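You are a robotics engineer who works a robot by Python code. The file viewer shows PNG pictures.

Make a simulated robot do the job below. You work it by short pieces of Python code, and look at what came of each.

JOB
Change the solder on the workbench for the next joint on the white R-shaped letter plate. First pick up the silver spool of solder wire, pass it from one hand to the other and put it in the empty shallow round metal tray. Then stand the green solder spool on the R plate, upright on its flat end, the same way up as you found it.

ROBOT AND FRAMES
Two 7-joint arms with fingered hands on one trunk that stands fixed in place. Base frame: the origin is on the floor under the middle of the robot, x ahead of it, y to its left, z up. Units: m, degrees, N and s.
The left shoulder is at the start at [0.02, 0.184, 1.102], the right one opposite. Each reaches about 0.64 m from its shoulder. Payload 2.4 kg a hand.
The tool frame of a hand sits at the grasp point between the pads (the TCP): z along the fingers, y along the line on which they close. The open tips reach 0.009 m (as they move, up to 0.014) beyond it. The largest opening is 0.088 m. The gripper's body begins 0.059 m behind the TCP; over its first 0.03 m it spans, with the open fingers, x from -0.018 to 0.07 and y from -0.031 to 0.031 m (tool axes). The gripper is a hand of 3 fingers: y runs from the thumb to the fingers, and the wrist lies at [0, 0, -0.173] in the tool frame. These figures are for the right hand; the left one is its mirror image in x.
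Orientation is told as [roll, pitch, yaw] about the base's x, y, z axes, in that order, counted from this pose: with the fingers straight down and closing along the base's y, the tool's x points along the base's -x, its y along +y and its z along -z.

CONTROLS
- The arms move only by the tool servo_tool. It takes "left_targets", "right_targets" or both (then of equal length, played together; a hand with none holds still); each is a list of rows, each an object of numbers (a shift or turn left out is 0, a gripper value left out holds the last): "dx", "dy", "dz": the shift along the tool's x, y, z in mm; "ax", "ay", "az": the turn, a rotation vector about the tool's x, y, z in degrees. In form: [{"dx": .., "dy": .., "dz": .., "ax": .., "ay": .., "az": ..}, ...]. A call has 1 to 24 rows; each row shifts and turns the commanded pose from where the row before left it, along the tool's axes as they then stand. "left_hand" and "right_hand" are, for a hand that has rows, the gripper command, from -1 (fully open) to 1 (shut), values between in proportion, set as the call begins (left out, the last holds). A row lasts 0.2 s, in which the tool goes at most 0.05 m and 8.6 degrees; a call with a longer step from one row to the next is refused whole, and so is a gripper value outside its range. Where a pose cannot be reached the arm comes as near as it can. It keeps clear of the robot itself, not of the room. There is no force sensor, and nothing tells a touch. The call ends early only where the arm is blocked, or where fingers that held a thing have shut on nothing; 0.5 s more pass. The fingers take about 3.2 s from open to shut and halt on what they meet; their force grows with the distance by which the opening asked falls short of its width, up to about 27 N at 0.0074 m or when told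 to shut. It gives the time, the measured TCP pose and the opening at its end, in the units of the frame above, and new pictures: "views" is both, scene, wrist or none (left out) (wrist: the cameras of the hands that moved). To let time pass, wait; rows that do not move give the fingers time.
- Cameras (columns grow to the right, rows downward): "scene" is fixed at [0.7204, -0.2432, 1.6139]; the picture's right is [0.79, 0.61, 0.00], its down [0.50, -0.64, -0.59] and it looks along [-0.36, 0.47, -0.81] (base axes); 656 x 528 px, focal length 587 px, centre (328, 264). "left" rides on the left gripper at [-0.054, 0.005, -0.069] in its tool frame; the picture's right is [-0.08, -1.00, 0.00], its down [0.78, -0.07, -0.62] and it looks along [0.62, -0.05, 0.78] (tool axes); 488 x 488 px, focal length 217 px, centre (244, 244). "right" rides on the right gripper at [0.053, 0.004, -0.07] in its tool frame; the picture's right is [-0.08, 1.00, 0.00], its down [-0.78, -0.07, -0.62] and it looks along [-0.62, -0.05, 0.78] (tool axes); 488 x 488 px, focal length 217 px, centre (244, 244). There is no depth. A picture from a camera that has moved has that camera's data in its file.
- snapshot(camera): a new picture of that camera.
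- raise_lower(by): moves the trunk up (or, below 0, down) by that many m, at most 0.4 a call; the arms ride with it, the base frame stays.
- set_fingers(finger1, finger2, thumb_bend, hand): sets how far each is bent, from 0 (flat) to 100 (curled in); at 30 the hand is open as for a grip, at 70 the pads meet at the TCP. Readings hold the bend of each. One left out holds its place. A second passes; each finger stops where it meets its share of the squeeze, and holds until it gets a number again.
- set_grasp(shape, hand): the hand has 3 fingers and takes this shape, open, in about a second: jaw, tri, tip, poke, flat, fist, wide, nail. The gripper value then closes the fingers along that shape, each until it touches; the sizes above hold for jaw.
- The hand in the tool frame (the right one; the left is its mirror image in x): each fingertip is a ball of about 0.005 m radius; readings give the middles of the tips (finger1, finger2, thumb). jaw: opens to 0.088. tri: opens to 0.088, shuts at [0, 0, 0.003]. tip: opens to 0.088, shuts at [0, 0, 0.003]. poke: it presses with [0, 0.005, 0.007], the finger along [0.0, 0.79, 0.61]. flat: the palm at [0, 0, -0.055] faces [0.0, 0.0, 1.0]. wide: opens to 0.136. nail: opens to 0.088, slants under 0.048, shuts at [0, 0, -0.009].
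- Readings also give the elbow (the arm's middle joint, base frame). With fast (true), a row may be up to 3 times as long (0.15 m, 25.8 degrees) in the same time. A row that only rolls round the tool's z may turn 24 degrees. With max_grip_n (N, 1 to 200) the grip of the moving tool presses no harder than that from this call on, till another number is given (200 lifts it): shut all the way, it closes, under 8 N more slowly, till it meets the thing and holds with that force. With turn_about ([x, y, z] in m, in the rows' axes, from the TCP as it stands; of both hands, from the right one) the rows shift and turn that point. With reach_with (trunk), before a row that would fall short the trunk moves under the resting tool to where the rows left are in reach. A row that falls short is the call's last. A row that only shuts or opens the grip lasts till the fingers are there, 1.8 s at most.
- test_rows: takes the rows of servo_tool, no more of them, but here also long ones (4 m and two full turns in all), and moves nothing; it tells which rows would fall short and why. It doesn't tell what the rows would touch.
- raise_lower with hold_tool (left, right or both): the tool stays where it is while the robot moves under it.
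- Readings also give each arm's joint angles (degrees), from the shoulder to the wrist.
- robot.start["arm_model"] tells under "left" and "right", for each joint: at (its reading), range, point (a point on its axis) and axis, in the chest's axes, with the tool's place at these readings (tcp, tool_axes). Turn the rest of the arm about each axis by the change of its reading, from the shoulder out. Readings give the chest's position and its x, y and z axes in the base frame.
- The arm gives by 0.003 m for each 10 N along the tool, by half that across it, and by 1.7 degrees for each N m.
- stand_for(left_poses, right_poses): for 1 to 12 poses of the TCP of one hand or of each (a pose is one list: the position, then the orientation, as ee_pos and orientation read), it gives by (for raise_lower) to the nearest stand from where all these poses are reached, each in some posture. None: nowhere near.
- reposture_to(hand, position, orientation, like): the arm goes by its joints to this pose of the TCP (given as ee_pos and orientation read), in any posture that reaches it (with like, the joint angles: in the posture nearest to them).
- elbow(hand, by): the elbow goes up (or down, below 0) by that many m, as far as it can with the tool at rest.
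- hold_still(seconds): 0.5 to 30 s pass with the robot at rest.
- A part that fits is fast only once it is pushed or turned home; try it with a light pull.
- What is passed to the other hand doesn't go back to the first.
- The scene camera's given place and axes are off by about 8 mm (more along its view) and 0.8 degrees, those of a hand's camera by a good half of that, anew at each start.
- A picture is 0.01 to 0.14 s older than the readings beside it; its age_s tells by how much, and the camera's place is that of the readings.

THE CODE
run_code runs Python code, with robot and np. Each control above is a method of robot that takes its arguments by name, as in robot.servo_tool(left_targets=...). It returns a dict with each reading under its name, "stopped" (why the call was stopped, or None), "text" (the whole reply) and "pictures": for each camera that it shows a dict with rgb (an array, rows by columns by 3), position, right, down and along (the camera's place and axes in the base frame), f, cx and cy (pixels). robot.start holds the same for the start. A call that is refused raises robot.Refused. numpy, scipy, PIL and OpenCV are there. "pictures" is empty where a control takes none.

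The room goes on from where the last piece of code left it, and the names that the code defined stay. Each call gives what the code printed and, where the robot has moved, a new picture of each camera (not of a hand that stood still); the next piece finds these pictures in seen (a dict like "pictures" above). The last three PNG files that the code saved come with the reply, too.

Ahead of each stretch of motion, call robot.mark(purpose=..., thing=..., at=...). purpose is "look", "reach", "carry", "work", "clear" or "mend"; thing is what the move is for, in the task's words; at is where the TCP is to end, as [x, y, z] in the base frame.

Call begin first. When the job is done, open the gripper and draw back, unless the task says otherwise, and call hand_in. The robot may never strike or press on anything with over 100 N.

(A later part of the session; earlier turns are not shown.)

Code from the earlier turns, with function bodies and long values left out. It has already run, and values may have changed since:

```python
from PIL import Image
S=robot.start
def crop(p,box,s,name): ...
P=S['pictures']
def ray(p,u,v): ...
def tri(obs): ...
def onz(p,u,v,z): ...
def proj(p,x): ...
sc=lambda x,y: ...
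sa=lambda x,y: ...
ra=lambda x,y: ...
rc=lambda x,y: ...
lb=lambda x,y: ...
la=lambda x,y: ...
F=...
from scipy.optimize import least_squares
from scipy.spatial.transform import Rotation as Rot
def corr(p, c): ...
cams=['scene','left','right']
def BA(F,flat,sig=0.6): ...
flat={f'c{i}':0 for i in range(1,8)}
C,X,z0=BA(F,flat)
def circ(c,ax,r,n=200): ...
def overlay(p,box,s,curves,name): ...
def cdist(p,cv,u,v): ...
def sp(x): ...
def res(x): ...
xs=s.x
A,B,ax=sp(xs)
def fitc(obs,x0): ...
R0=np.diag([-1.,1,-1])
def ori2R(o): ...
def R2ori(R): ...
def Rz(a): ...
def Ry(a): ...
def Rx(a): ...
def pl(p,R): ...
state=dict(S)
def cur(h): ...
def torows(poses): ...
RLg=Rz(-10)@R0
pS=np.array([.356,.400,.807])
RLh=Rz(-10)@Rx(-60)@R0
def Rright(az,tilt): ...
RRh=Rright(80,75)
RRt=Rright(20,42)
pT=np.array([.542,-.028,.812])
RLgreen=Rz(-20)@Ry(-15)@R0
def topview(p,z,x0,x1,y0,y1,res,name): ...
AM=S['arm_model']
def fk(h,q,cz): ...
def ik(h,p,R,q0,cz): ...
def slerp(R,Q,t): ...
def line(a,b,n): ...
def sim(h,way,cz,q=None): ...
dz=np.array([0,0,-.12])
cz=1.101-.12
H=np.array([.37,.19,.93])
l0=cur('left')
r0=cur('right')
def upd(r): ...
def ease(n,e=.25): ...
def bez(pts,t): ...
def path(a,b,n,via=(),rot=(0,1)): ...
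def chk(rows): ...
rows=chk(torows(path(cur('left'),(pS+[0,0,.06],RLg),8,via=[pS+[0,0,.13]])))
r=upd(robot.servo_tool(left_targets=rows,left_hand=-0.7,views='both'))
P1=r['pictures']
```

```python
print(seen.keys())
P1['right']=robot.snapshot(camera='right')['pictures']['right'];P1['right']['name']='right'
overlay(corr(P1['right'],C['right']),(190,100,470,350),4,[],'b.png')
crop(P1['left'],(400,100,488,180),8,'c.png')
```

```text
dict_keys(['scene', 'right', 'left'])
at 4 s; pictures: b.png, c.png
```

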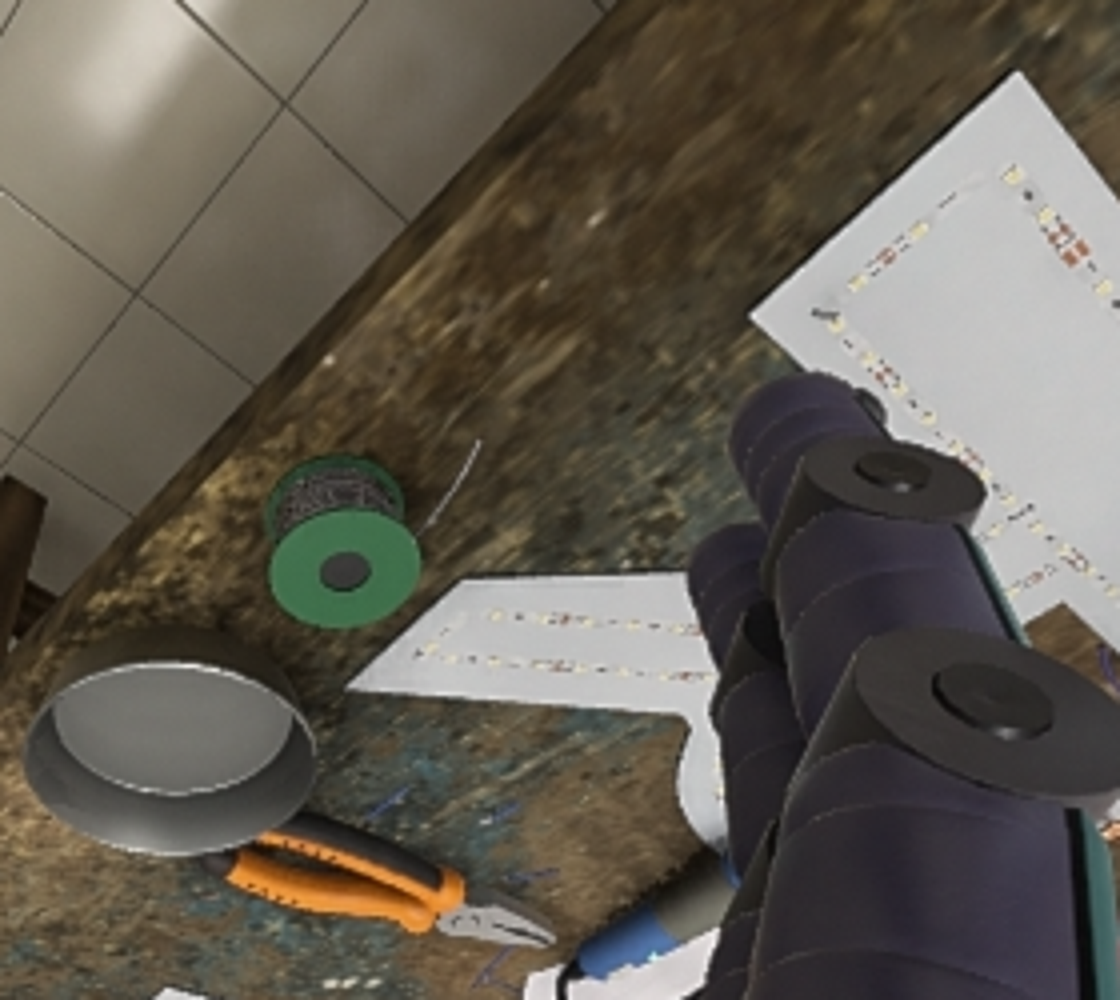

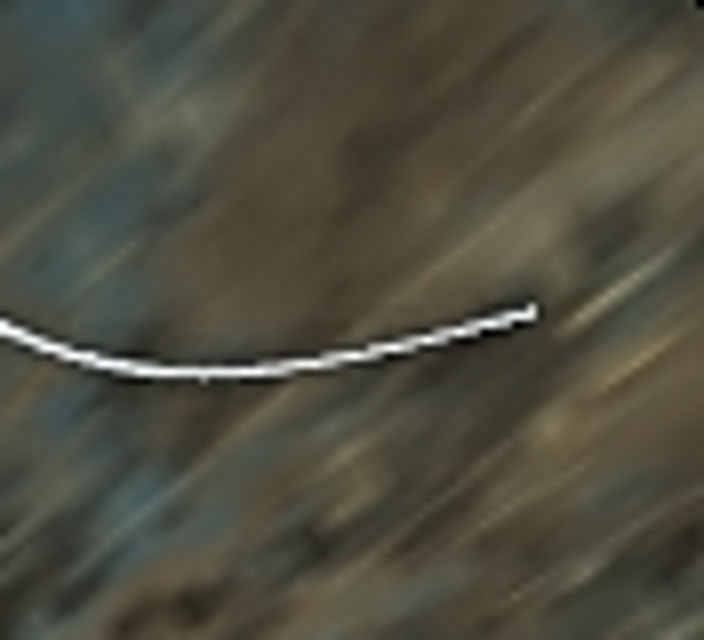

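```python
r1=lambda x,y:(P1['right'],190+x/4,100+y/4)
l1=lambda x,y:(P1['left'],150+x/5,100+y/5)
F2={k:list(v) for k,v in F.items() if k not in('pl',)}
for k,o in dict(c1=r1(1017,69),c2=r1(748,316),c5=r1(463,579),c6=r1(344,688),gtop=r1(345,571),gtail=r1(480,439)).items(): F2[k].append(o)
for k,o in dict(w2=l1(723,455),stail=l1(937,408),pc=l1(99,535),w1=(P1['left'],400+537/8,100+311/8)).items(): F2[k].append(o)
F2['shole']=[sa(562,378),l1(492,199)]
C,X,z0=BA(F2,flat,sig=.8)
cp=lambda p:corr(p,C[p['name']])
Pc={n:cp(P[n]) for n in cams};L1=cp(P1['left'])
def res(x):
    A,B,ax=sp(x);r=[]
    for q in [(605,289),(632,325),(610,392),(560,448),(515,465),(486,430),(505,365),(550,310)]: r.append(cdist(Pc['scene'],A,*sa(*q)[1:]))
    for q in [(490,208),(440,240),(400,300),(383,355)]: r.append(cdist(Pc['scene'],B,*sa(*q)[1:]))
    for q in [(279,190),(340,156),(430,149),(560,163),(660,195),(698,230),(650,262),(540,267),(420,255),(320,225)]: r.append(cdist(L1,A,*l1(*q)[1:]))
    for q in [(288,500),(340,553),(420,579),(500,586),(580,574),(638,530)]: r.append(cdist(L1,B,*l1(*q)[1:]))
    for cv,qs in ((A,[(126,91),(390,186)]),(B,[(138,336),(383,409)])):
        uv=proj(Pc['left'],cv)
        r+=list(uv[uv[:,0].argmin()]-la(*qs[0])[1:])+list(uv[uv[:,0].argmax()]-la(*qs[1])[1:])
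    return r
s=least_squares(res,xs,x_scale=.01,diff_step=1e-4);print(s.x,np.degrees(s.x[3]),s.fun)
xs=s.x;A,B,ax=sp(xs)
overlay(L1,(150,100,370,240),5,[A,B],'a.png')
p,R=cur('left')
print(state['left_fingertips'])
overlay(L1,(60,140,440,300),3,[p+R@np.array(t) for t in state['left_fingertips']],'b.png')
print('tail rel',R.T@(X['stail']-xs[:3]))
```

```text
cost 10.55683542419866 n 50 z 0.7835748410149173 0.0027163867745433282
scene [ 0.0018  0.0024 -0.0005] [-0.9345  0.1452  0.3429]
left [-0.0013  0.0049  0.0058] [-0.1372 -0.011   0.2021]
right [-0.0015  0.0026  0.0081] [-0.0967 -0.3605  0.1833]
c1 [0.3331 0.2005 0.7834] [0.0023 0.0022 0.0028] [[-0.2, -0.3], [-0.0, -0.2], [0.1, 0.3], [0.1, 0.6]]
c2 [0.3903 0.1536 0.7834] [0.0023 0.0021 0.0028] [[-0.0, -0.3], [-0.3, -0.2], [0.2, -0.1], [0.2, 0.0]]
c3 [0.4607 0.237  0.7836] [0.0025 0.0024 0.0028] [[-0.1, 0.1], [0.1, 0.1]]
c4 [0.487  0.213  0.7837] [0.0025 0.0024 0.0028] [[0.3, 0.0], [-0.2, -0.3]]
c5 [0.4805 0.0804 0.7835] [0.0025 0.0021 0.0028] [[0.0, -0.3], [-0.3, 0.3], [0.1, -0.1]]
c6 [0.5315 0.0385 0.7838] [0.0026 0.0022 0.0028] [[-0.0, 0.4], [0.1, 0.0], [0.2, -0.4]]
c7 [0.5557 0.4672 0.7835] [0.0028 0.0033 0.0028] [[-0.2, 0.3], [0.3, 0.2]]
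w1 [0.358  0.257  0.7828] [0.0023 0.0022 0.0027] [[-0.2, 0.1], [-0.4, 0.1], [-0.3, 0.1], [-0.1, -0.0]]
w2 [0.3316 0.3649 0.7825] [0.0024 0.0022 0.0028] [[-0.0, -0.0], [-0.2, -0.1], [0.1, 0.1]]
gtop [0.4491 0.0352 0.8137] [0.0025 0.0021 0.003 ] [[-0.0, -0.0], [-0.1, 0.1], [0.1, -0.0]]
gtail [0.4143 0.0761 0.8001] [0.0024 0.0021 0.0032] [[-0.0, 0.1], [0.0, -0.3], [0.0, 0.2]]
stail [0.3508 0.3479 0.8147] [0.0024 0.0022 0.0028] [[-0.2, 0.0], [0.1, -0.2], [-0.1, 0.1]]
plier [0.6905 0.0967 0.797 ] [0.0029 0.0027 0.004 ] [[0.2, -0.2], [-0.5, -0.2]]
pc [0.3357 0.4539 0.7997] [0.0026 0.0025 0.0034] [[0.3, 0.1], [0.4, -0.1], [-0.2, 0.2]]
tray [ 0.5429 -0.0305  0.7839] [0.0027 0.0024 0.0038] [[0.0, -0.0], [-0.0, -0.0]]
shole [0.375  0.3965 0.8051] [0.0024 0.0022 0.0038] [[0.2, 0.1], [0.0, 0.1]]
[ 0.3568  0.3998  0.8031 -0.1788  0.0233  0.0354] -10.242878347489782 [ 1.0058  0.093   0.5222  0.4723  0.2329  0.4149  1.4862  1.8185  0.6726
  0.2712  0.4613  0.4556  0.1861  0.249   0.7927  0.7972  0.1675  0.555
  0.2015  0.0262  0.3377  0.0523  0.5584  0.1286  0.2249  0.1897  0.089
  0.0119 -0.0823 -0.2398  0.0136  0.1123  0.3153 -0.6177  0.0974 -0.5638]
[[-0.0089, 0.0412, 0.0038], [0.0081, 0.0418, 0.0041], [-0.0011, -0.0428, 0.0029]]
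tail rel [-0.0029 -0.0522 -0.0114]
at 4 s; pictures: a.png, b.png
```

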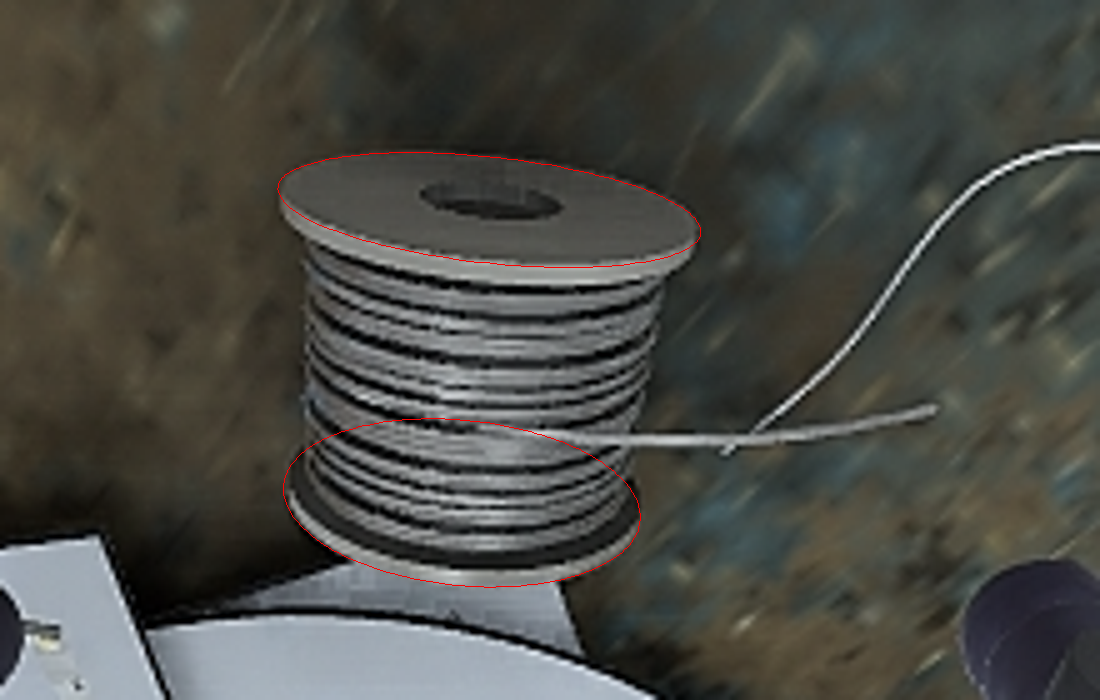

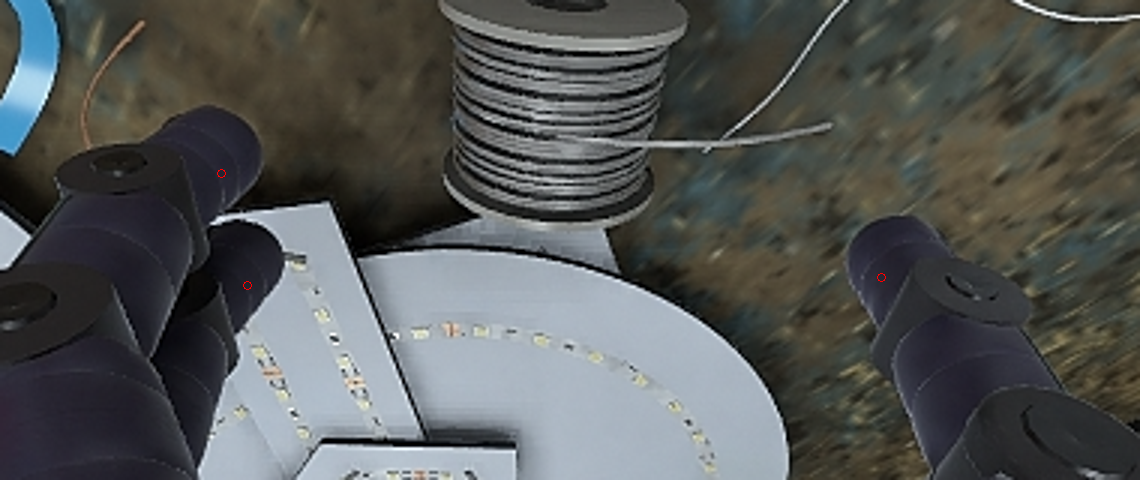

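```python
def balls(cam,p,R,tips,r=.005):
    out=[]
    for t in tips:
        c=p+R@np.array(t);out.append(circ(c,c-cam['position'],r))
    return out
tipsL=[[-.008,.0415,.0035],[.008,.0415,.0035],[0,-.0428,.003]]
def bright(p,g=.6):
    q=dict(p);q['rgb']=(255*(p['rgb']/255.)**g).astype(np.uint8);return q
ims=[]
for cam in (P1['left'],L1):
    for box in((90,160,170,260),(325,190,405,290)):
        overlay(bright(cam),box,6,balls(cam,p,R,tipsL),'t.png');ims.append(np.array(Image.open('t.png')))
Image.fromarray(np.vstack([np.hstack(ims[:2]),np.hstack(ims[2:])])).save('a.png')
pr,Rr=cur('right');tipsR=[[.008,.0487,.0035],[-.008,.0487,.0035],[0,-.05,.003]]
ims=[]
for cam in (P1['right'],cp(P1['right'])):
    for box in((80,210,160,310),(345,175,425,275)):
        overlay(bright(cam),box,6,balls(cam,pr,Rr,tipsR),'t.png');ims.append(np.array(Image.open('t.png')))
Image.fromarray(np.vstack([np.hstack(ims[:2]),np.hstack(ims[2:])])).save('b.png')
ims=[]
overlay(bright(Pc['scene']),(350,120,440,210),7,balls(Pc['scene'],p,R,tipsL),'t.png');ims.append(np.array(Image.open('t.png')))
overlay(bright(Pc['scene']),(165,230,255,320),7,balls(Pc['scene'],pr,Rr,tipsR),'t.png');ims.append(np.array(Image.open('t.png')))
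import os;os.remove('t.png')
Image.fromarray(np.hstack(ims)).save('c.png')
```

```text
at 4 s; pictures: a.png, b.png, c.png
```

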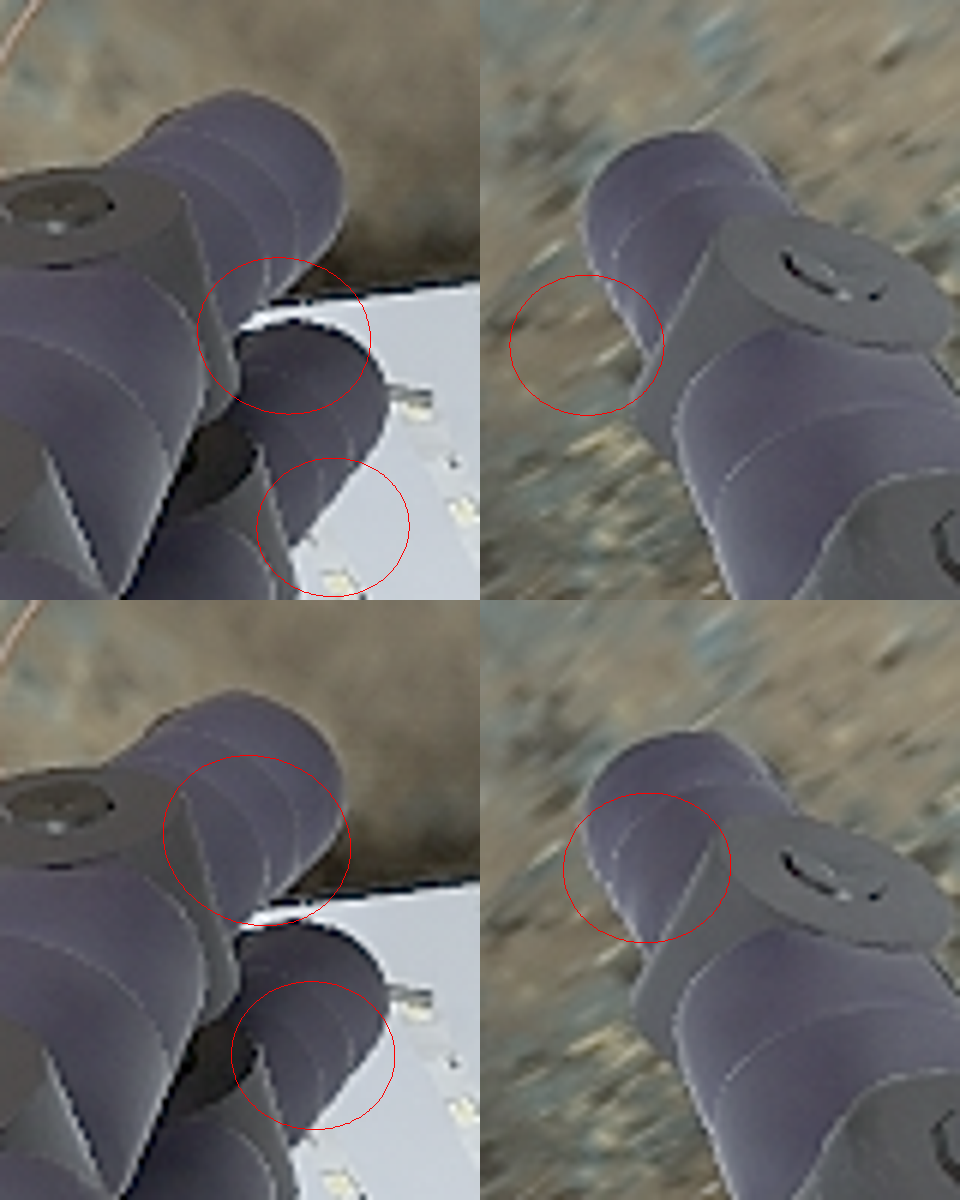

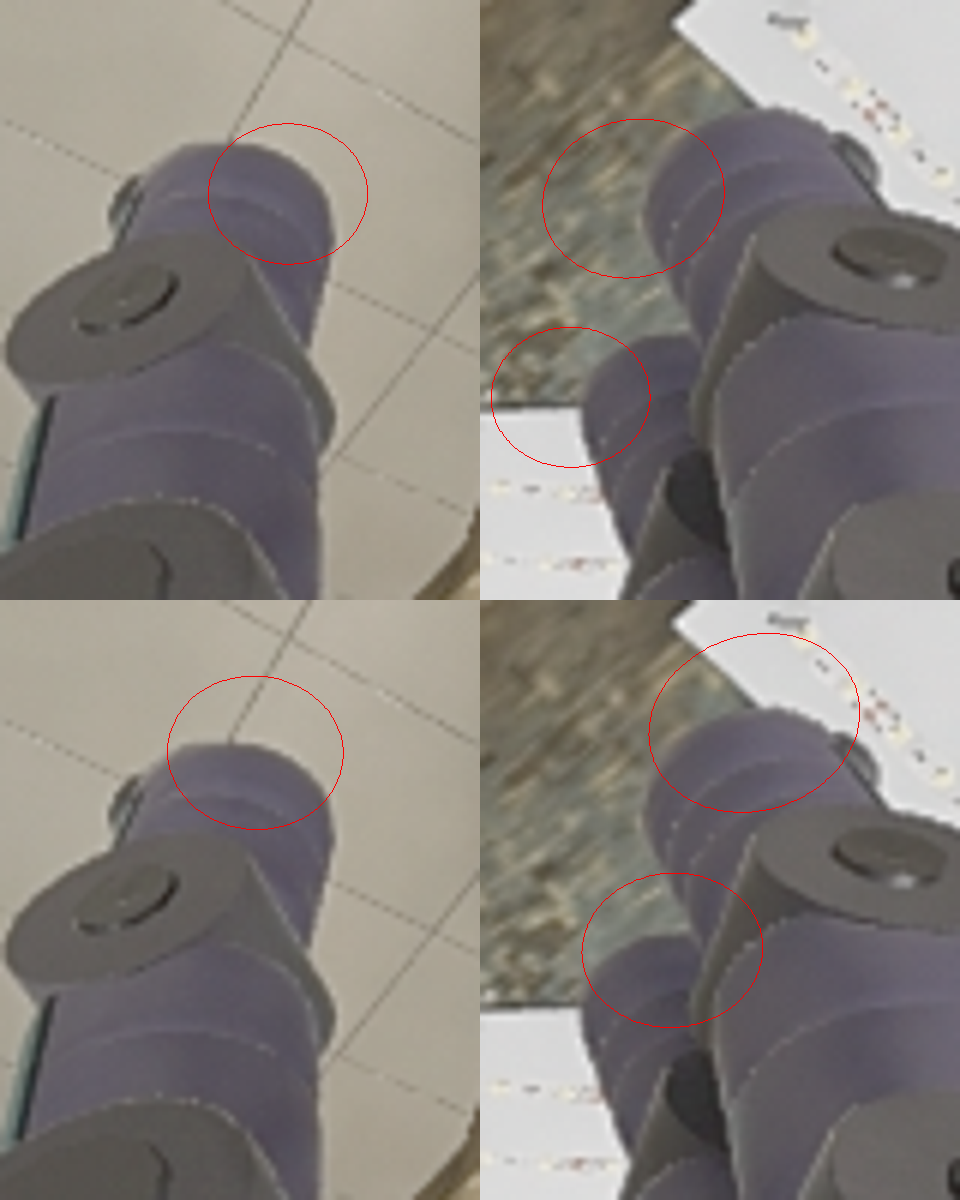

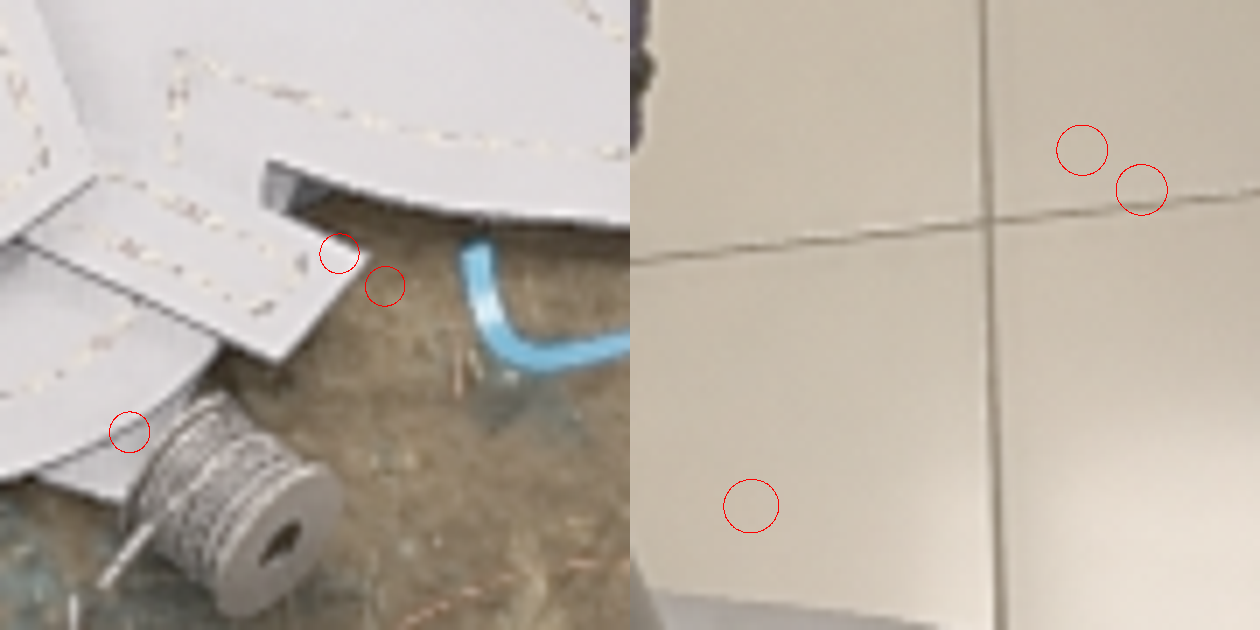

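```python
K=[]
for t,(u,v) in zip(tipsL,[(90+248/6,160+180/6),(90+305/6,160+398/6),(325+188/6,190+208/6)]): K.append((P1['left'],p+R@np.array(t),u,v,1.5))
for t,(u,v) in zip(tipsR,[(345+268/6,175+198/6),(345+192/6,175+414/6),(80+243/6,210+222/6)]): K.append((P1['right'],pr+Rr@np.array(t),u,v,1.5))
def BA(F,flat,K,sig=0.7,verbose=False):
    keys=list(F)
    x0=np.concatenate([np.zeros(18),[0.8]]+[tri(F[k])[0] for k in keys])
    def res(x):
        C={n:x[6*i:6*i+6] for i,n in enumerate(cams)}
        r=[]
        for n in cams:
            s=1 if n=='scene' else .65
            r+=list(C[n][:3]/(np.array([.007,.007,.011])*s))+list(C[n][3:]/(np.radians(.7)*s))
        for p,Xk,u,v,sg in K: r+=list((proj(corr(p,C[p['name']]),Xk)-[u,v])/sg)
        for i,k in enumerate(keys):
            X=x[19+3*i:22+3*i]
            for p,u,v in F[k]:
                r+=list((proj(corr(p,C[p['name']]),X)-[u,v])/sig)
            if k in flat: r.append((X[2]-x[18]-flat[k])/.0007)
        return np.array(r)
    s=least_squares(res,x0,x_scale=0.01)
    x=s.x;sd=np.sqrt(np.diag(np.linalg.inv(s.jac.T@s.jac)))
    C={n:x[6*i:6*i+6] for i,n in enumerate(cams)}
    print('cost',s.cost,'n',len(s.fun)-len(x),'z',x[18],sd[18])
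    for n in cams: print(n,C[n][:3],np.degrees(C[n][3:]))
    X={k:x[19+3*i:22+3*i] for i,k in enumerate(keys)}
    for i,k in enumerate(keys): print(k,X[k],sd[19+3*i:22+3*i])
    return C,X,x[18]
C,X,z0=BA(F2,flat,K)
Pc={n:cp(P[n]) for n in cams};L1=cp(P1['left'])
s=least_squares(res,xs,x_scale=.01,diff_step=1e-4);print(s.x,np.degrees(s.x[3]),np.abs(s.fun).max())
xs=s.x;A,B,ax=sp(xs)
def ov(p,box,s,curves):
    overlay(p,box,s,curves,'/tmp/t.bmp');return np.array(Image.open('/tmp/t.bmp'))
S1=cp(P1['scene'])
Image.fromarray(np.hstack([ov(bright(S1),(350,120,440,210),7,balls(S1,p,R,tipsL)),ov(bright(S1),(165,230,255,320),7,balls(S1,pr,Rr,tipsR))])).save('c.png')
```

```text
cost 9.948277531232987 n 62 z 0.7824638391508782 0.000882608566097711
scene [0.0015 0.0028 0.0032] [-0.8141 -0.0248  0.4301]
left [-0.0018  0.0082  0.0082] [-0.1686  0.0435  0.1287]
right [-0.0012 -0.0015  0.0086] [ 0.0151 -0.2955  0.2278]
c1 [0.3293 0.2004 0.7822] [0.0008 0.0009 0.001 ]
c2 [0.3863 0.1536 0.7824] [0.0009 0.0008 0.001 ]
c3 [0.4563 0.2371 0.7824] [0.0012 0.0014 0.0011]
c4 [0.4825 0.2132 0.7826] [0.0013 0.0014 0.0011]
c5 [0.4759 0.0809 0.7823] [0.0013 0.001  0.0011]
c6 [0.5266 0.0392 0.7825] [0.0016 0.0011 0.001 ]
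c7 [0.5511 0.4665 0.7824] [0.0015 0.0022 0.0011]
w1 [0.3538 0.2569 0.782 ] [0.0007 0.0008 0.0008]
w2 [0.327  0.3654 0.7814] [0.0007 0.0007 0.001 ]
gtop [0.4447 0.036  0.812 ] [0.0014 0.0009 0.0016]
gtail [0.41   0.0766 0.7988] [0.0012 0.0009 0.0018]
stail [0.3463 0.3483 0.8139] [0.0007 0.0006 0.0012]
plier [0.6858 0.0976 0.7944] [0.002  0.0018 0.0026]
pc [0.3309 0.4552 0.7985] [0.0011 0.001  0.0021]
tray [ 0.5384 -0.0295  0.7816] [0.0018 0.0013 0.0024]
shole [0.3703 0.3973 0.8031] [0.0008 0.0005 0.0026]
[ 0.3522  0.4006  0.802  -0.1769  0.0235  0.0357] -10.13439193955029 1.6640585354571062
at 4 s; pictures: c.png
```

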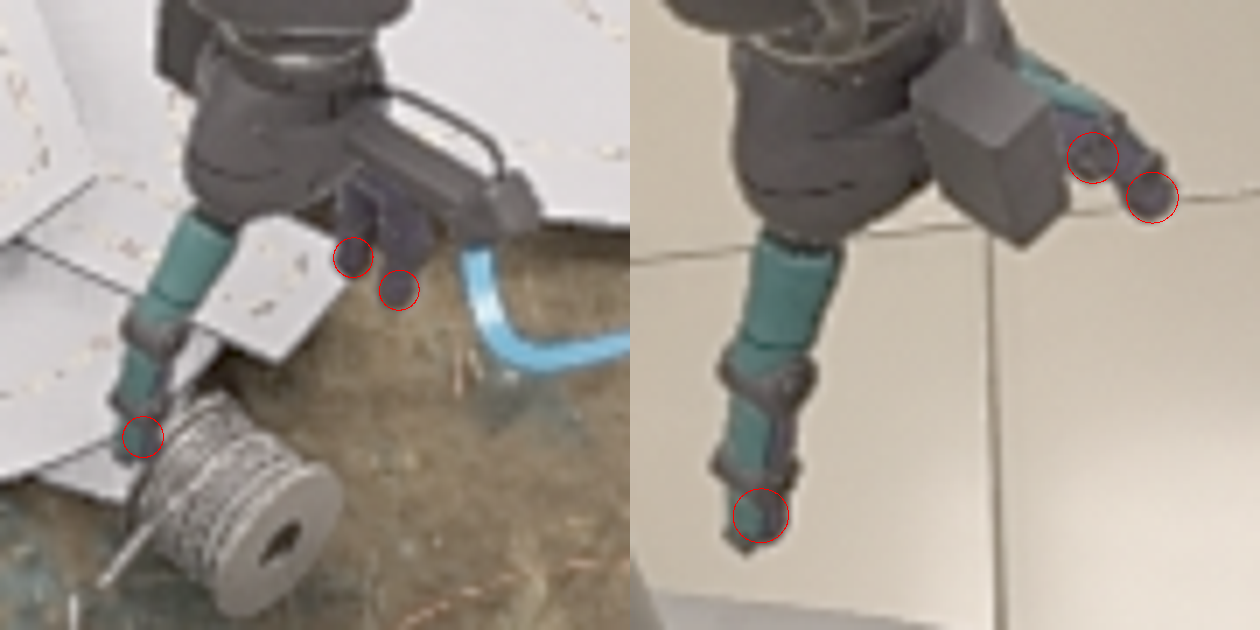

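```python
pS=np.array([.3522,.4008,.8035])
robot.mark(purpose='reach',thing='silver spool of solder wire',at=pS.tolist())
rows=chk(torows(path(cur('left'),(pS,RLg),6,via=[pS+[0,0,.04]])))
r=upd(robot.servo_tool(left_targets=rows,views='both'))
def named(r):
    for k in r['pictures']: r['pictures'][k]['name']=k
    return r['pictures']
P2=named(r)
overlay(cp(P2['left']),(100,100,420,340),3,[A,B],'a.png')
overlay(cp(P2['scene']),(350,150,430,230),10,[A,B],'b.png')
```

```text
6 rows; max step 12.5 0.1
stopped: None t 5.8
left [0.3529, 0.4007, 0.8039] [0.0, 0.2, -10.3] 0.0752 [129.4, 24.7, -22.9, 75.1, 4.1, -50.4, 44.0]
right [0.3258, 0.0112, 0.9605] [0.0, -0.1, -0.1] 0.0881 [144.2, -3.8, 47.4, 77.3, -24.0, -75.6, -41.1]
chest [0.0004, 0.0002, 0.9832]
at 6 s; pictures: scene, left, a.png, b.png
```

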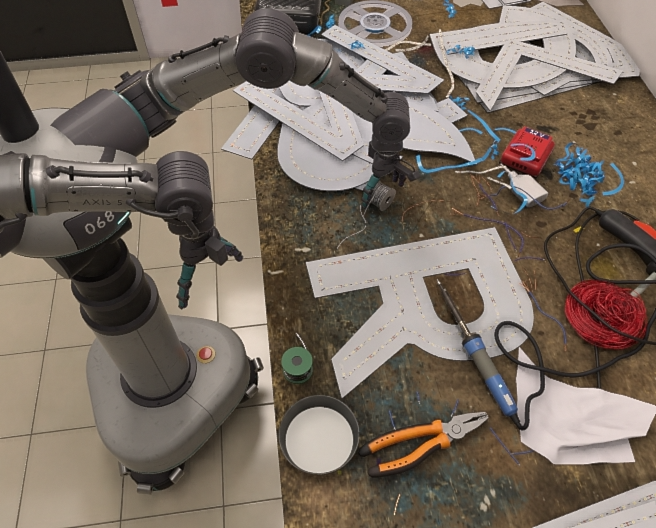

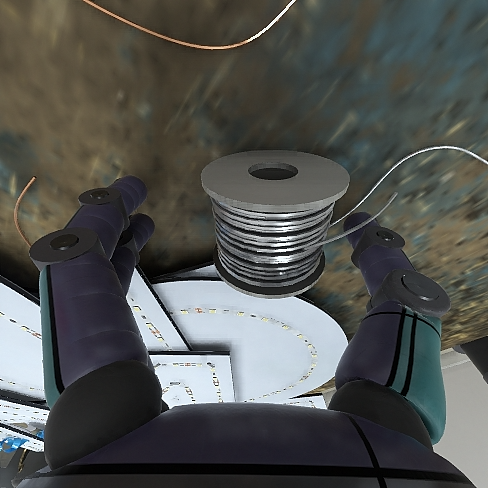

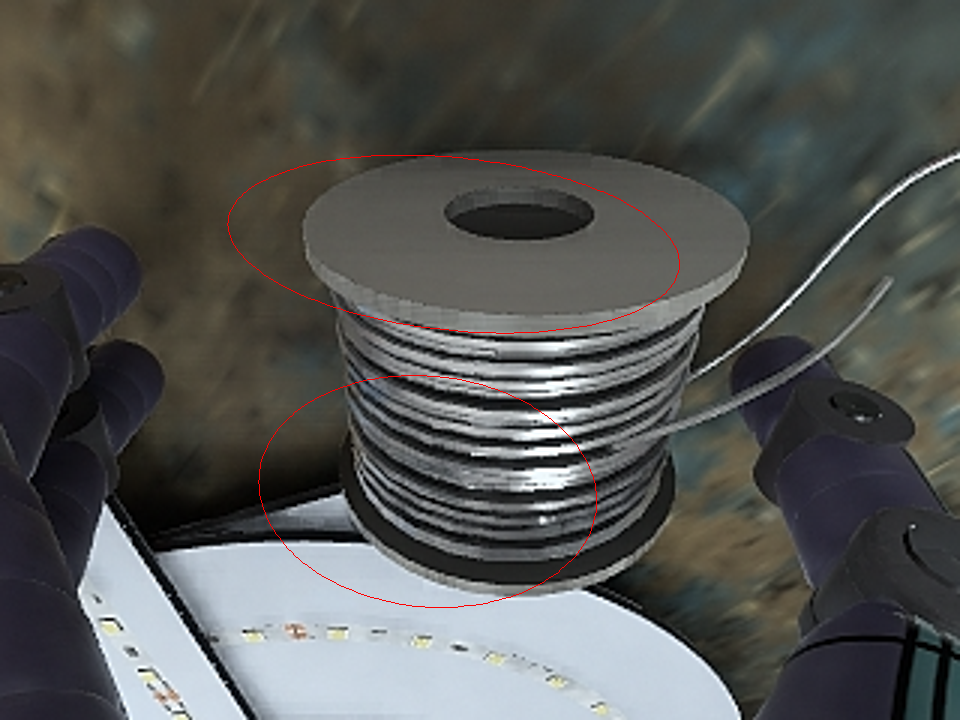

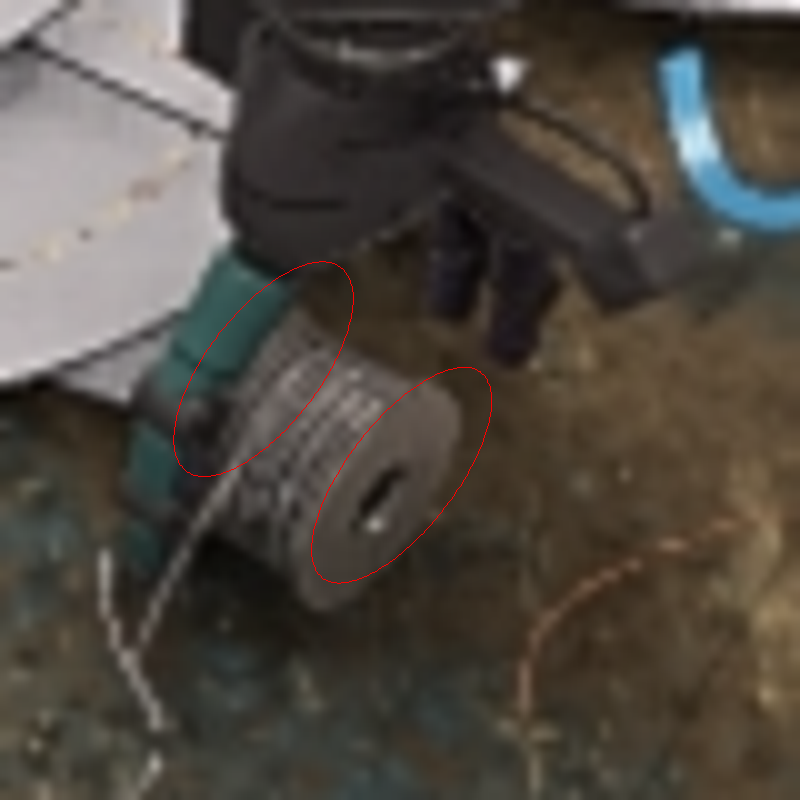

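```python
L2=cp(P2['left']);S2=cp(P2['scene'])
l2=lambda x,y:(100+x/3,100+y/3)
def res2(x):
    A,B,ax=sp(np.r_[x,xs[4],xs[5]]);r=[]
    for q in [(303,232),(350,180),(440,155),(530,150),(640,163),(720,197),(749,237),(700,287),(620,309),(530,314),(420,303),(340,275)]: r.append(cdist(L2,A,*l2(*q)))
    for q in [(343,500),(380,554),(440,586),(510,597),(580,587),(640,555),(674,500)]: r.append(cdist(L2,B,*l2(*q)))
    return r
s=least_squares(res2,xs[:4]+[0,-.008,0,.08],x_scale=.01,diff_step=1e-4);print(s.x,np.degrees(s.x[3]),s.fun)
x2=s.x
p,R=cur('left')
t,e=tri([(L2,*l2(889,280)),(S2,350+133/10,150+658/10)])
print('tail',t,e,'tool',R.T@(t-p),'spool in tool',R.T@(x2[:3]-p))
Rs=Rz(np.degrees(x2[3]))@R0
print('tail in spool',Rs.T@(t-x2[:3]),'before',RLg.T@(X['stail']-xs[:3]))
print(state['left_fingertips'],state['left_bend'])
a=seen['left']['rgb'].astype(int)-P2['left']['rgb'];Image.fromarray(np.clip(128+a*2,0,255).astype(np.uint8)).save('a.png')
```

```text
[ 0.3519  0.392   0.8006 -0.0781] -4.472480391820155 [1.0085 0.9363 0.3038 0.0757 0.1936 0.6012 0.7129 0.7959 0.5926 0.8581
 0.5274 0.5132 0.4405 0.8021 1.2194 0.9851 0.4404 0.0767 0.1735]
tail [0.3511 0.3402 0.7904] [np.float64(0.000575429881141506), np.float64(0.0005754298811414888)] tool [-0.0091 -0.0598  0.0134] spool in tool [-0.0006 -0.0088  0.0033]
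tail in spool [-0.0032 -0.0517  0.0102] before [-0.0033 -0.0525 -0.0119]
[[-0.0089, 0.0412, 0.0038], [0.0081, 0.0418, 0.0041], [-0.0005, -0.0446, 0.0031]] [36.0, 36.0, 36.0]
at 6 s; pictures: a.png
```

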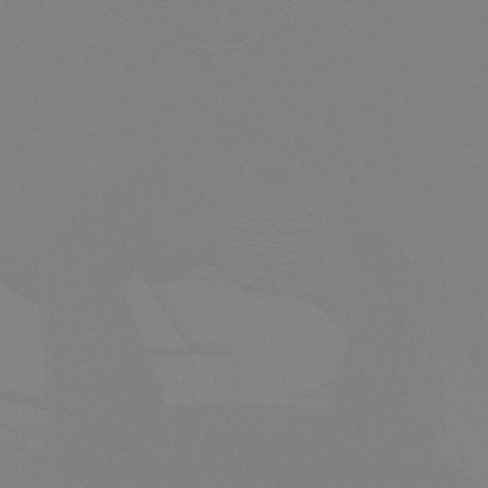

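```python
for a,b in [((680,424),(232,485)),((760,388),(195,540)),((830,345),(165,595))]:
    o,d=ray(L2,*l2(*a))
    # nearest match along the tail in the scene picture
    cand=np.array([(262,430),(232,485),(195,540),(165,595),(133,658)],float)
    pts=np.vstack([np.linspace(u,v,20) for u,v in zip(cand[:-1],cand[1:])])
    best=min((tri([(L2,*l2(*a)),(S2,350+q[0]/10,150+q[1]/10)]) for q in pts),key=lambda z:z[1][0])
    print(Rs.T@(best[0]-x2[:3]),best[1][0])
o,d=ray(L2,*l2(560,456));o=Rs.T@(o-x2[:3]);d=Rs.T@d
ts=np.linspace(0,.12,1200);Q=o+ts[:,None]*d;print('root',Q[np.argmax(np.hypot(Q[:,1],Q[:,2])<.0205)])
```

```text
[ 0.0001 -0.0169 -0.0151] 4.203379088442119e-05
[-0.0013 -0.0269 -0.0105] 2.3282723259059707e-05
[-0.0017 -0.0383 -0.0025] 1.4773204544398023e-05
root [-0.0001 -0.0032 -0.0202]
at 6 s; pictures: none, as the robot has not moved
```

```python
pG=x2[:3]+Rs@np.array([.0036,0,0]);pG[2]=.8025
RLg2=Rz(-12)@R0
robot.mark(purpose='reach',thing='silver spool of solder wire',at=pG.tolist())
rows=chk(torows(line(cur('left'),(pG,RLg2),2)))
r=upd(robot.servo_tool(left_targets=rows+[{}]*7,left_hand=1,max_grip_n=18,views='both'))
P3=named(r);print(state['left_fingertips'],state['left_bend'])
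crop(bright(P3['left'],.8),(100,100,420,340),3,'a.png')
crop(bright(P3['scene'],.8),(350,150,430,230),10,'b.png')
```

```text
2 rows; max step 4.9 0.9
stopped: None t 8.1
left [0.3489, 0.3916, 0.8039] [0.2, -0.1, -11.6] 0.0382 [131.2, 23.7, -22.9, 79.4, 3.8, -47.5, 43.5]
right [0.3258, 0.0112, 0.9605] [0.0, -0.1, -0.1] 0.0881 [144.2, -3.8, 47.4, 77.3, -24.0, -75.6, -41.1]
chest [0.0005, 0.0002, 0.9832]
[[-0.0074, 0.0246, 0.0033], [0.0076, 0.0212, 0.0043], [0.0009, -0.0287, 0.0033]] [52.0, 56.0, 51.0]
at 8 s; pictures: scene, left, a.png, b.png
```

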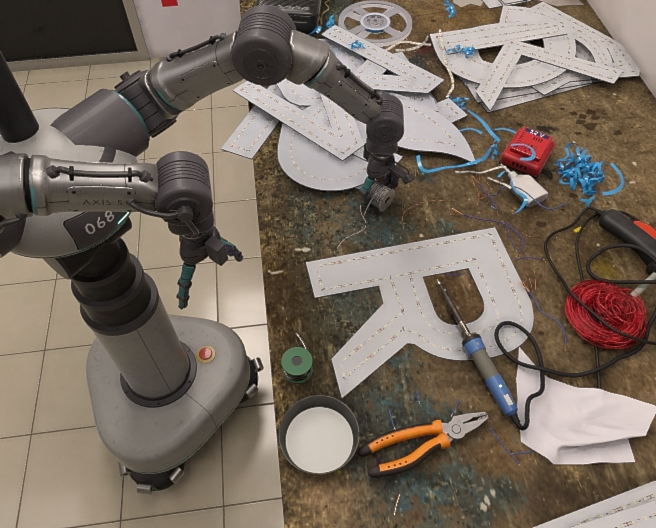

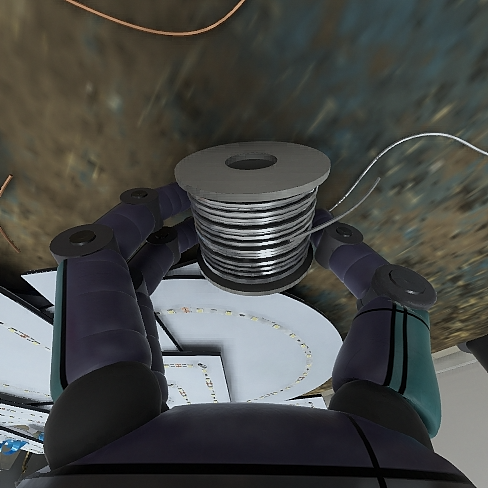

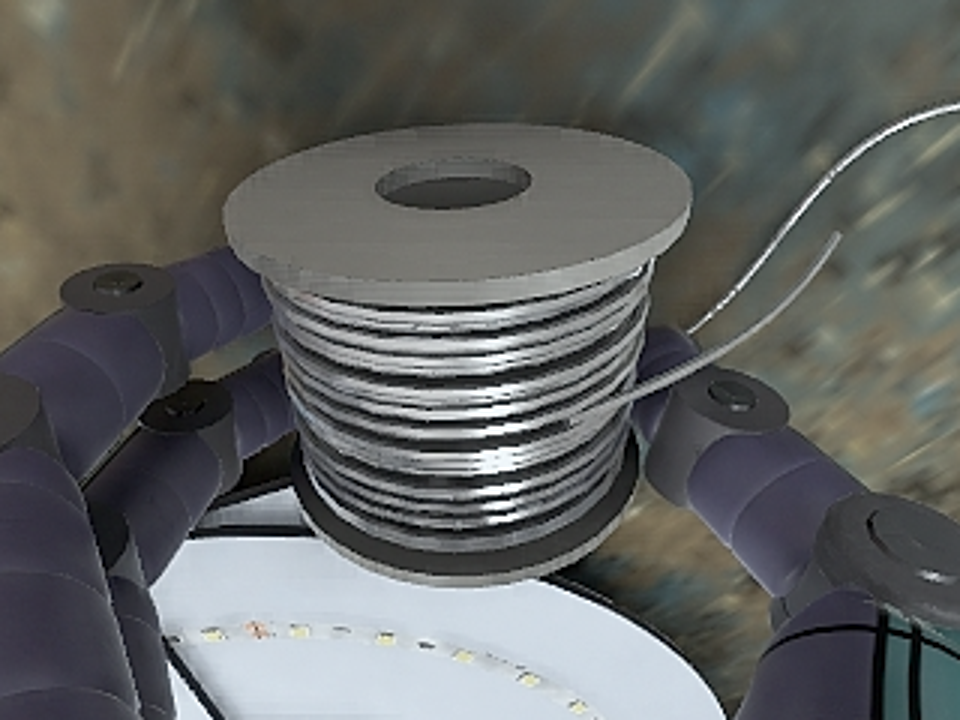

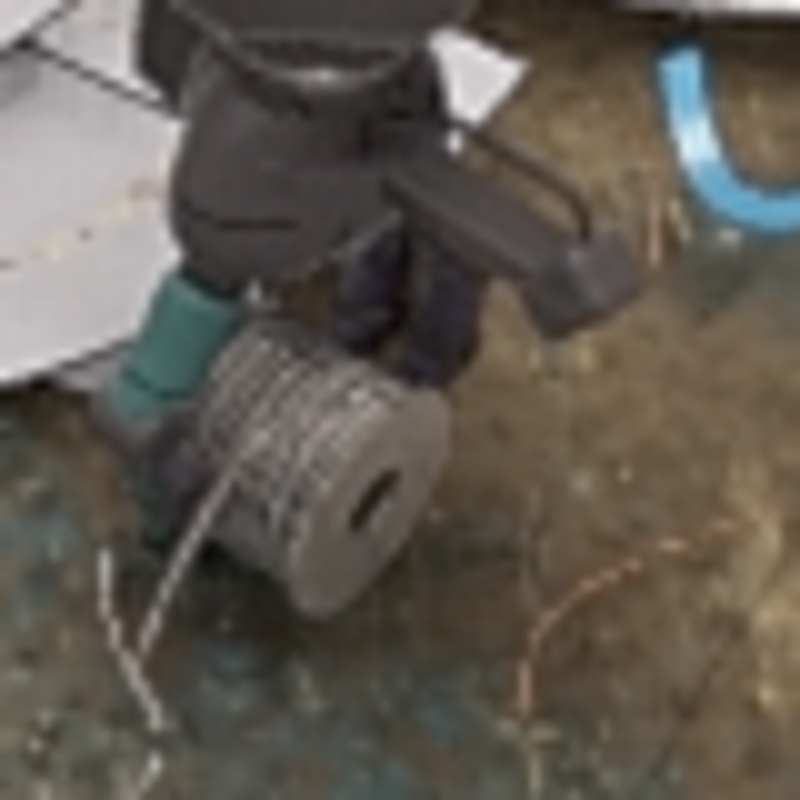

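```python
L3=cp(P3['left'])
def sp5(x,r=.0230,l=.0355):
    ax=np.array([np.cos(x[3])*np.cos(x[4]),np.sin(x[3])*np.cos(x[4]),np.sin(x[4])]);return circ(x[:3]+ax*l/2,ax,r),circ(x[:3]-ax*l/2,ax,r),ax
def res3(x):
    A,B,ax=sp5(x,.0230,x[5]);r=[]
    for q in [(223,215),(260,172),(350,140),(480,123),(590,129),(660,153),(693,190),(650,238),(560,266),(440,281),(330,276),(255,253)]: r.append(cdist(L3,A,*l2(*q)))
    for q in [(293,480),(330,541),(400,576),(470,586),(550,574),(610,535),(639,470)]: r.append(cdist(L3,B,*l2(*q)))
    return r
s=least_squares(res3,np.r_[x2,0.001,.0355],x_scale=.01);print(s.x,np.degrees(s.x[3:5]),s.fun)
p,R=cur('left');cL=R.T@(s.x[:3]-p);aL=R.T@sp5(s.x)[2];print(cL,aL)
fa=s.x[:3]+sp5(s.x)[2]*s.x[5]/2
for q in[(375,188),(532,179)]:
    o,d=ray(L3,*l2(*q));n=sp5(s.x)[2];print('hole r',np.linalg.norm(o+d*((fa-o)@n)/(d@n)-fa))
H=np.array([.375,.19,.90])
RLh=Rz(-12)@Rx(-42)@Rz(-7)@R0
axH=RLh@aL;print(axH)
RRh=Rright(78,80)
pLh=H-RLh@cL
pRpre=H-RRh[:,2]*.085
n=20
PL=path(cur('left'),(pLh,RLh),n,via=[p+[0,0,.10],p+[0,-.03,.12]],rot=(.15,1))
PR=path(cur('right'),(pRpre,RRh),n,via=[cur('right')[0]+[.01,.02,-.01]])
rl=chk(torows(PL));rr=chk(torows(PR))
print(robot.test_rows(left_targets=rl,right_targets=rr)['text'])
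sim('left',PL[::5],.983);q=sim('right',PR[::5],.983)
```

```text
[ 0.3518  0.3905  0.8034 -0.0555 -0.0005  0.0356] [-3.1816 -0.026 ] [0.1985 0.1373 0.3147 0.1471 0.5238 0.4186 0.0652 0.2678 0.4745 0.1803
 0.3015 0.0713 0.5694 0.7697 0.7503 0.0365 1.0765 0.2407 0.593 ]
[-0.0031 -0.0005  0.0005] [-0.9892  0.1464  0.0027]
hole r 0.007985058449439546
hole r 0.007944799507988792
[ 0.9813 -0.1916 -0.0186]
20 rows; max step 16.7 3.1
20 rows; max step 6.8 7.5
every row is in reach
left fingertips at the last pose, as now bent (base frame): [[0.384, 0.206, 0.881], [0.367, 0.207, 0.882], [0.362, 0.171, 0.916]]
right fingertips at the last pose, as now bent (base frame): [[0.406, 0.102, 0.921], [0.405, 0.099, 0.906], [0.309, 0.12, 0.914]]
left [0.349 0.387 0.857] [138.  22. -24.  77.   3. -58.  44.] err 0.0 elbow [0.183  0.2841 1.1292] wrist [0.3497 0.3926 1.03  ]
left [0.355 0.327 0.907] [142.  22. -18.  72.   9. -76.  45.] err 0.0 elbow [0.1737 0.283  1.1397] wrist [0.3633 0.3773 1.0722]
left [0.365 0.244 0.906] [139.  22.  -8.  74.  17. -79.  48.] err 0.0 elbow [0.1843 0.2758 1.1331] wrist [0.3829 0.335  1.0526]
left [0.372 0.192 0.9  ] [135.  21.  -1.  75.  24. -79.  48.] err 0.0 elbow [0.1971 0.2709 1.121 ] wrist [0.3963 0.3049 1.0285]
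right [0.333 0.03  0.952] [137.  -0.  47.  72. -14. -73. -32.] err 0.0 elbow [ 0.1972 -0.1643  1.1445] wrist [ 0.3596 -0.0149  1.1168]
right [0.343 0.059 0.938] [127.   9.  49.  79.   2. -56. -20.] err 0.0 elbow [ 0.2201 -0.2026  1.1153] wrist [ 0.3782 -0.0554  1.0626]
right [0.352 0.089 0.924] [114.  20.  58.  94.  18. -26. -18.] err 0.0 elbow [ 0.2378 -0.2448  1.0652] wrist [ 0.3541 -0.0709  0.99  ]
right [0.358 0.108 0.915] [ 92.  25.  79. 102.  23.  -1. -23.] err 0.0 elbow [ 0.2469 -0.2639  0.9855] wrist [ 0.3222 -0.0586  0.9449]
at 8 s; pictures: scene
```

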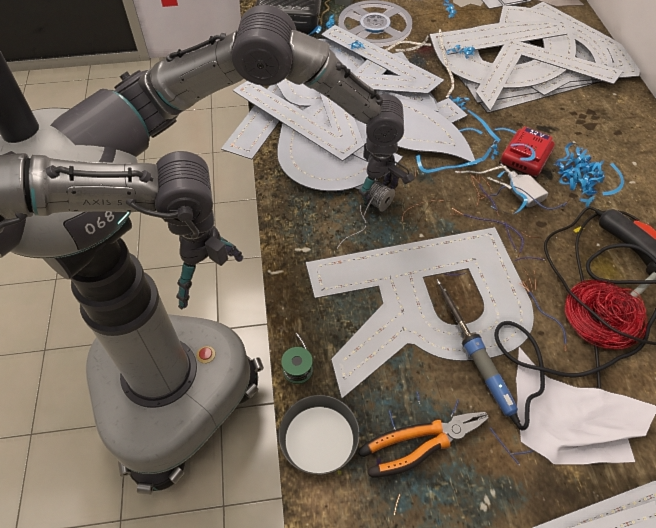

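```python
H=np.array([.38,.18,.91])
RLh=Rz(-12)@Rx(-48)@Rz(-8.4)@R0
RRh=Rright(78,72)
pLh=H-RLh@cL
pRpre=H-RRh[:,2]*.08
n=19
PL=path(cur('left'),(pLh,RLh),n,via=[p+[0,0,.10],p+[0,-.03,.12]],rot=(.15,1))
PR=path(cur('right'),(pRpre,RRh),n)
rl=chk(torows(PL));rr=chk(torows(PR))
t=robot.test_rows(left_targets=rl,right_targets=rr)['text'];print(t)
assert 'every row is in reach' in t
robot.mark(purpose='carry',thing='silver spool of solder wire, to the other hand',at=pLh.tolist())
r=upd(robot.servo_tool(left_targets=rl,right_targets=rr,right_hand=-.5,views='both'))
P4=named(r);print(state['left_fingertips'],state['left_bend'])
def spool_curves(c,ax,r=.023,l=.0356): return [circ(c+ax*l/2,ax,r),circ(c-ax*l/2,ax,r)]
p,R=cur('left');cv=spool_curves(p+R@cL,R@aL)
overlay(cp(P4['left']),(100,100,420,340),3,cv,'a.png')
overlay(cp(P4['right']),(140,60,360,280),4,cv,'b.png')
overlay(cp(P4['scene']),(240,150,400,310),6,cv,'c.png')
```

```text
19 rows; max step 18.3 3.7
19 rows; max step 6.8 7.6
every row is in reach
left fingertips at the last pose, as now bent (base frame): [[0.389, 0.193, 0.89], [0.372, 0.195, 0.891], [0.366, 0.163, 0.928]]
right fingertips at the last pose, as now bent (base frame): [[0.413, 0.101, 0.94], [0.412, 0.096, 0.925], [0.315, 0.117, 0.933]]
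stopped: None t 12.4
left [0.3745, 0.1809, 0.909] [-47.9, -6.5, -17.9] 0.0338 [133.0, 22.6, 1.1, 72.2, 26.8, -82.8, 47.2]
right [0.3635, 0.1052, 0.9335] [-0.8, 72.1, -102.7] 0.0648 [110.1, 21.6, 65.7, 100.4, 25.3, -5.9, -10.7]
chest [0.0006, 0.0001, 0.9832]
[[-0.0087, 0.0219, 0.0032], [0.0074, 0.0201, 0.0039], [-0.0003, -0.0239, 0.0024]] [55.0, 57.0, 52.0]
at 12 s; pictures: scene, right, left, a.png, b.png, c.png
```

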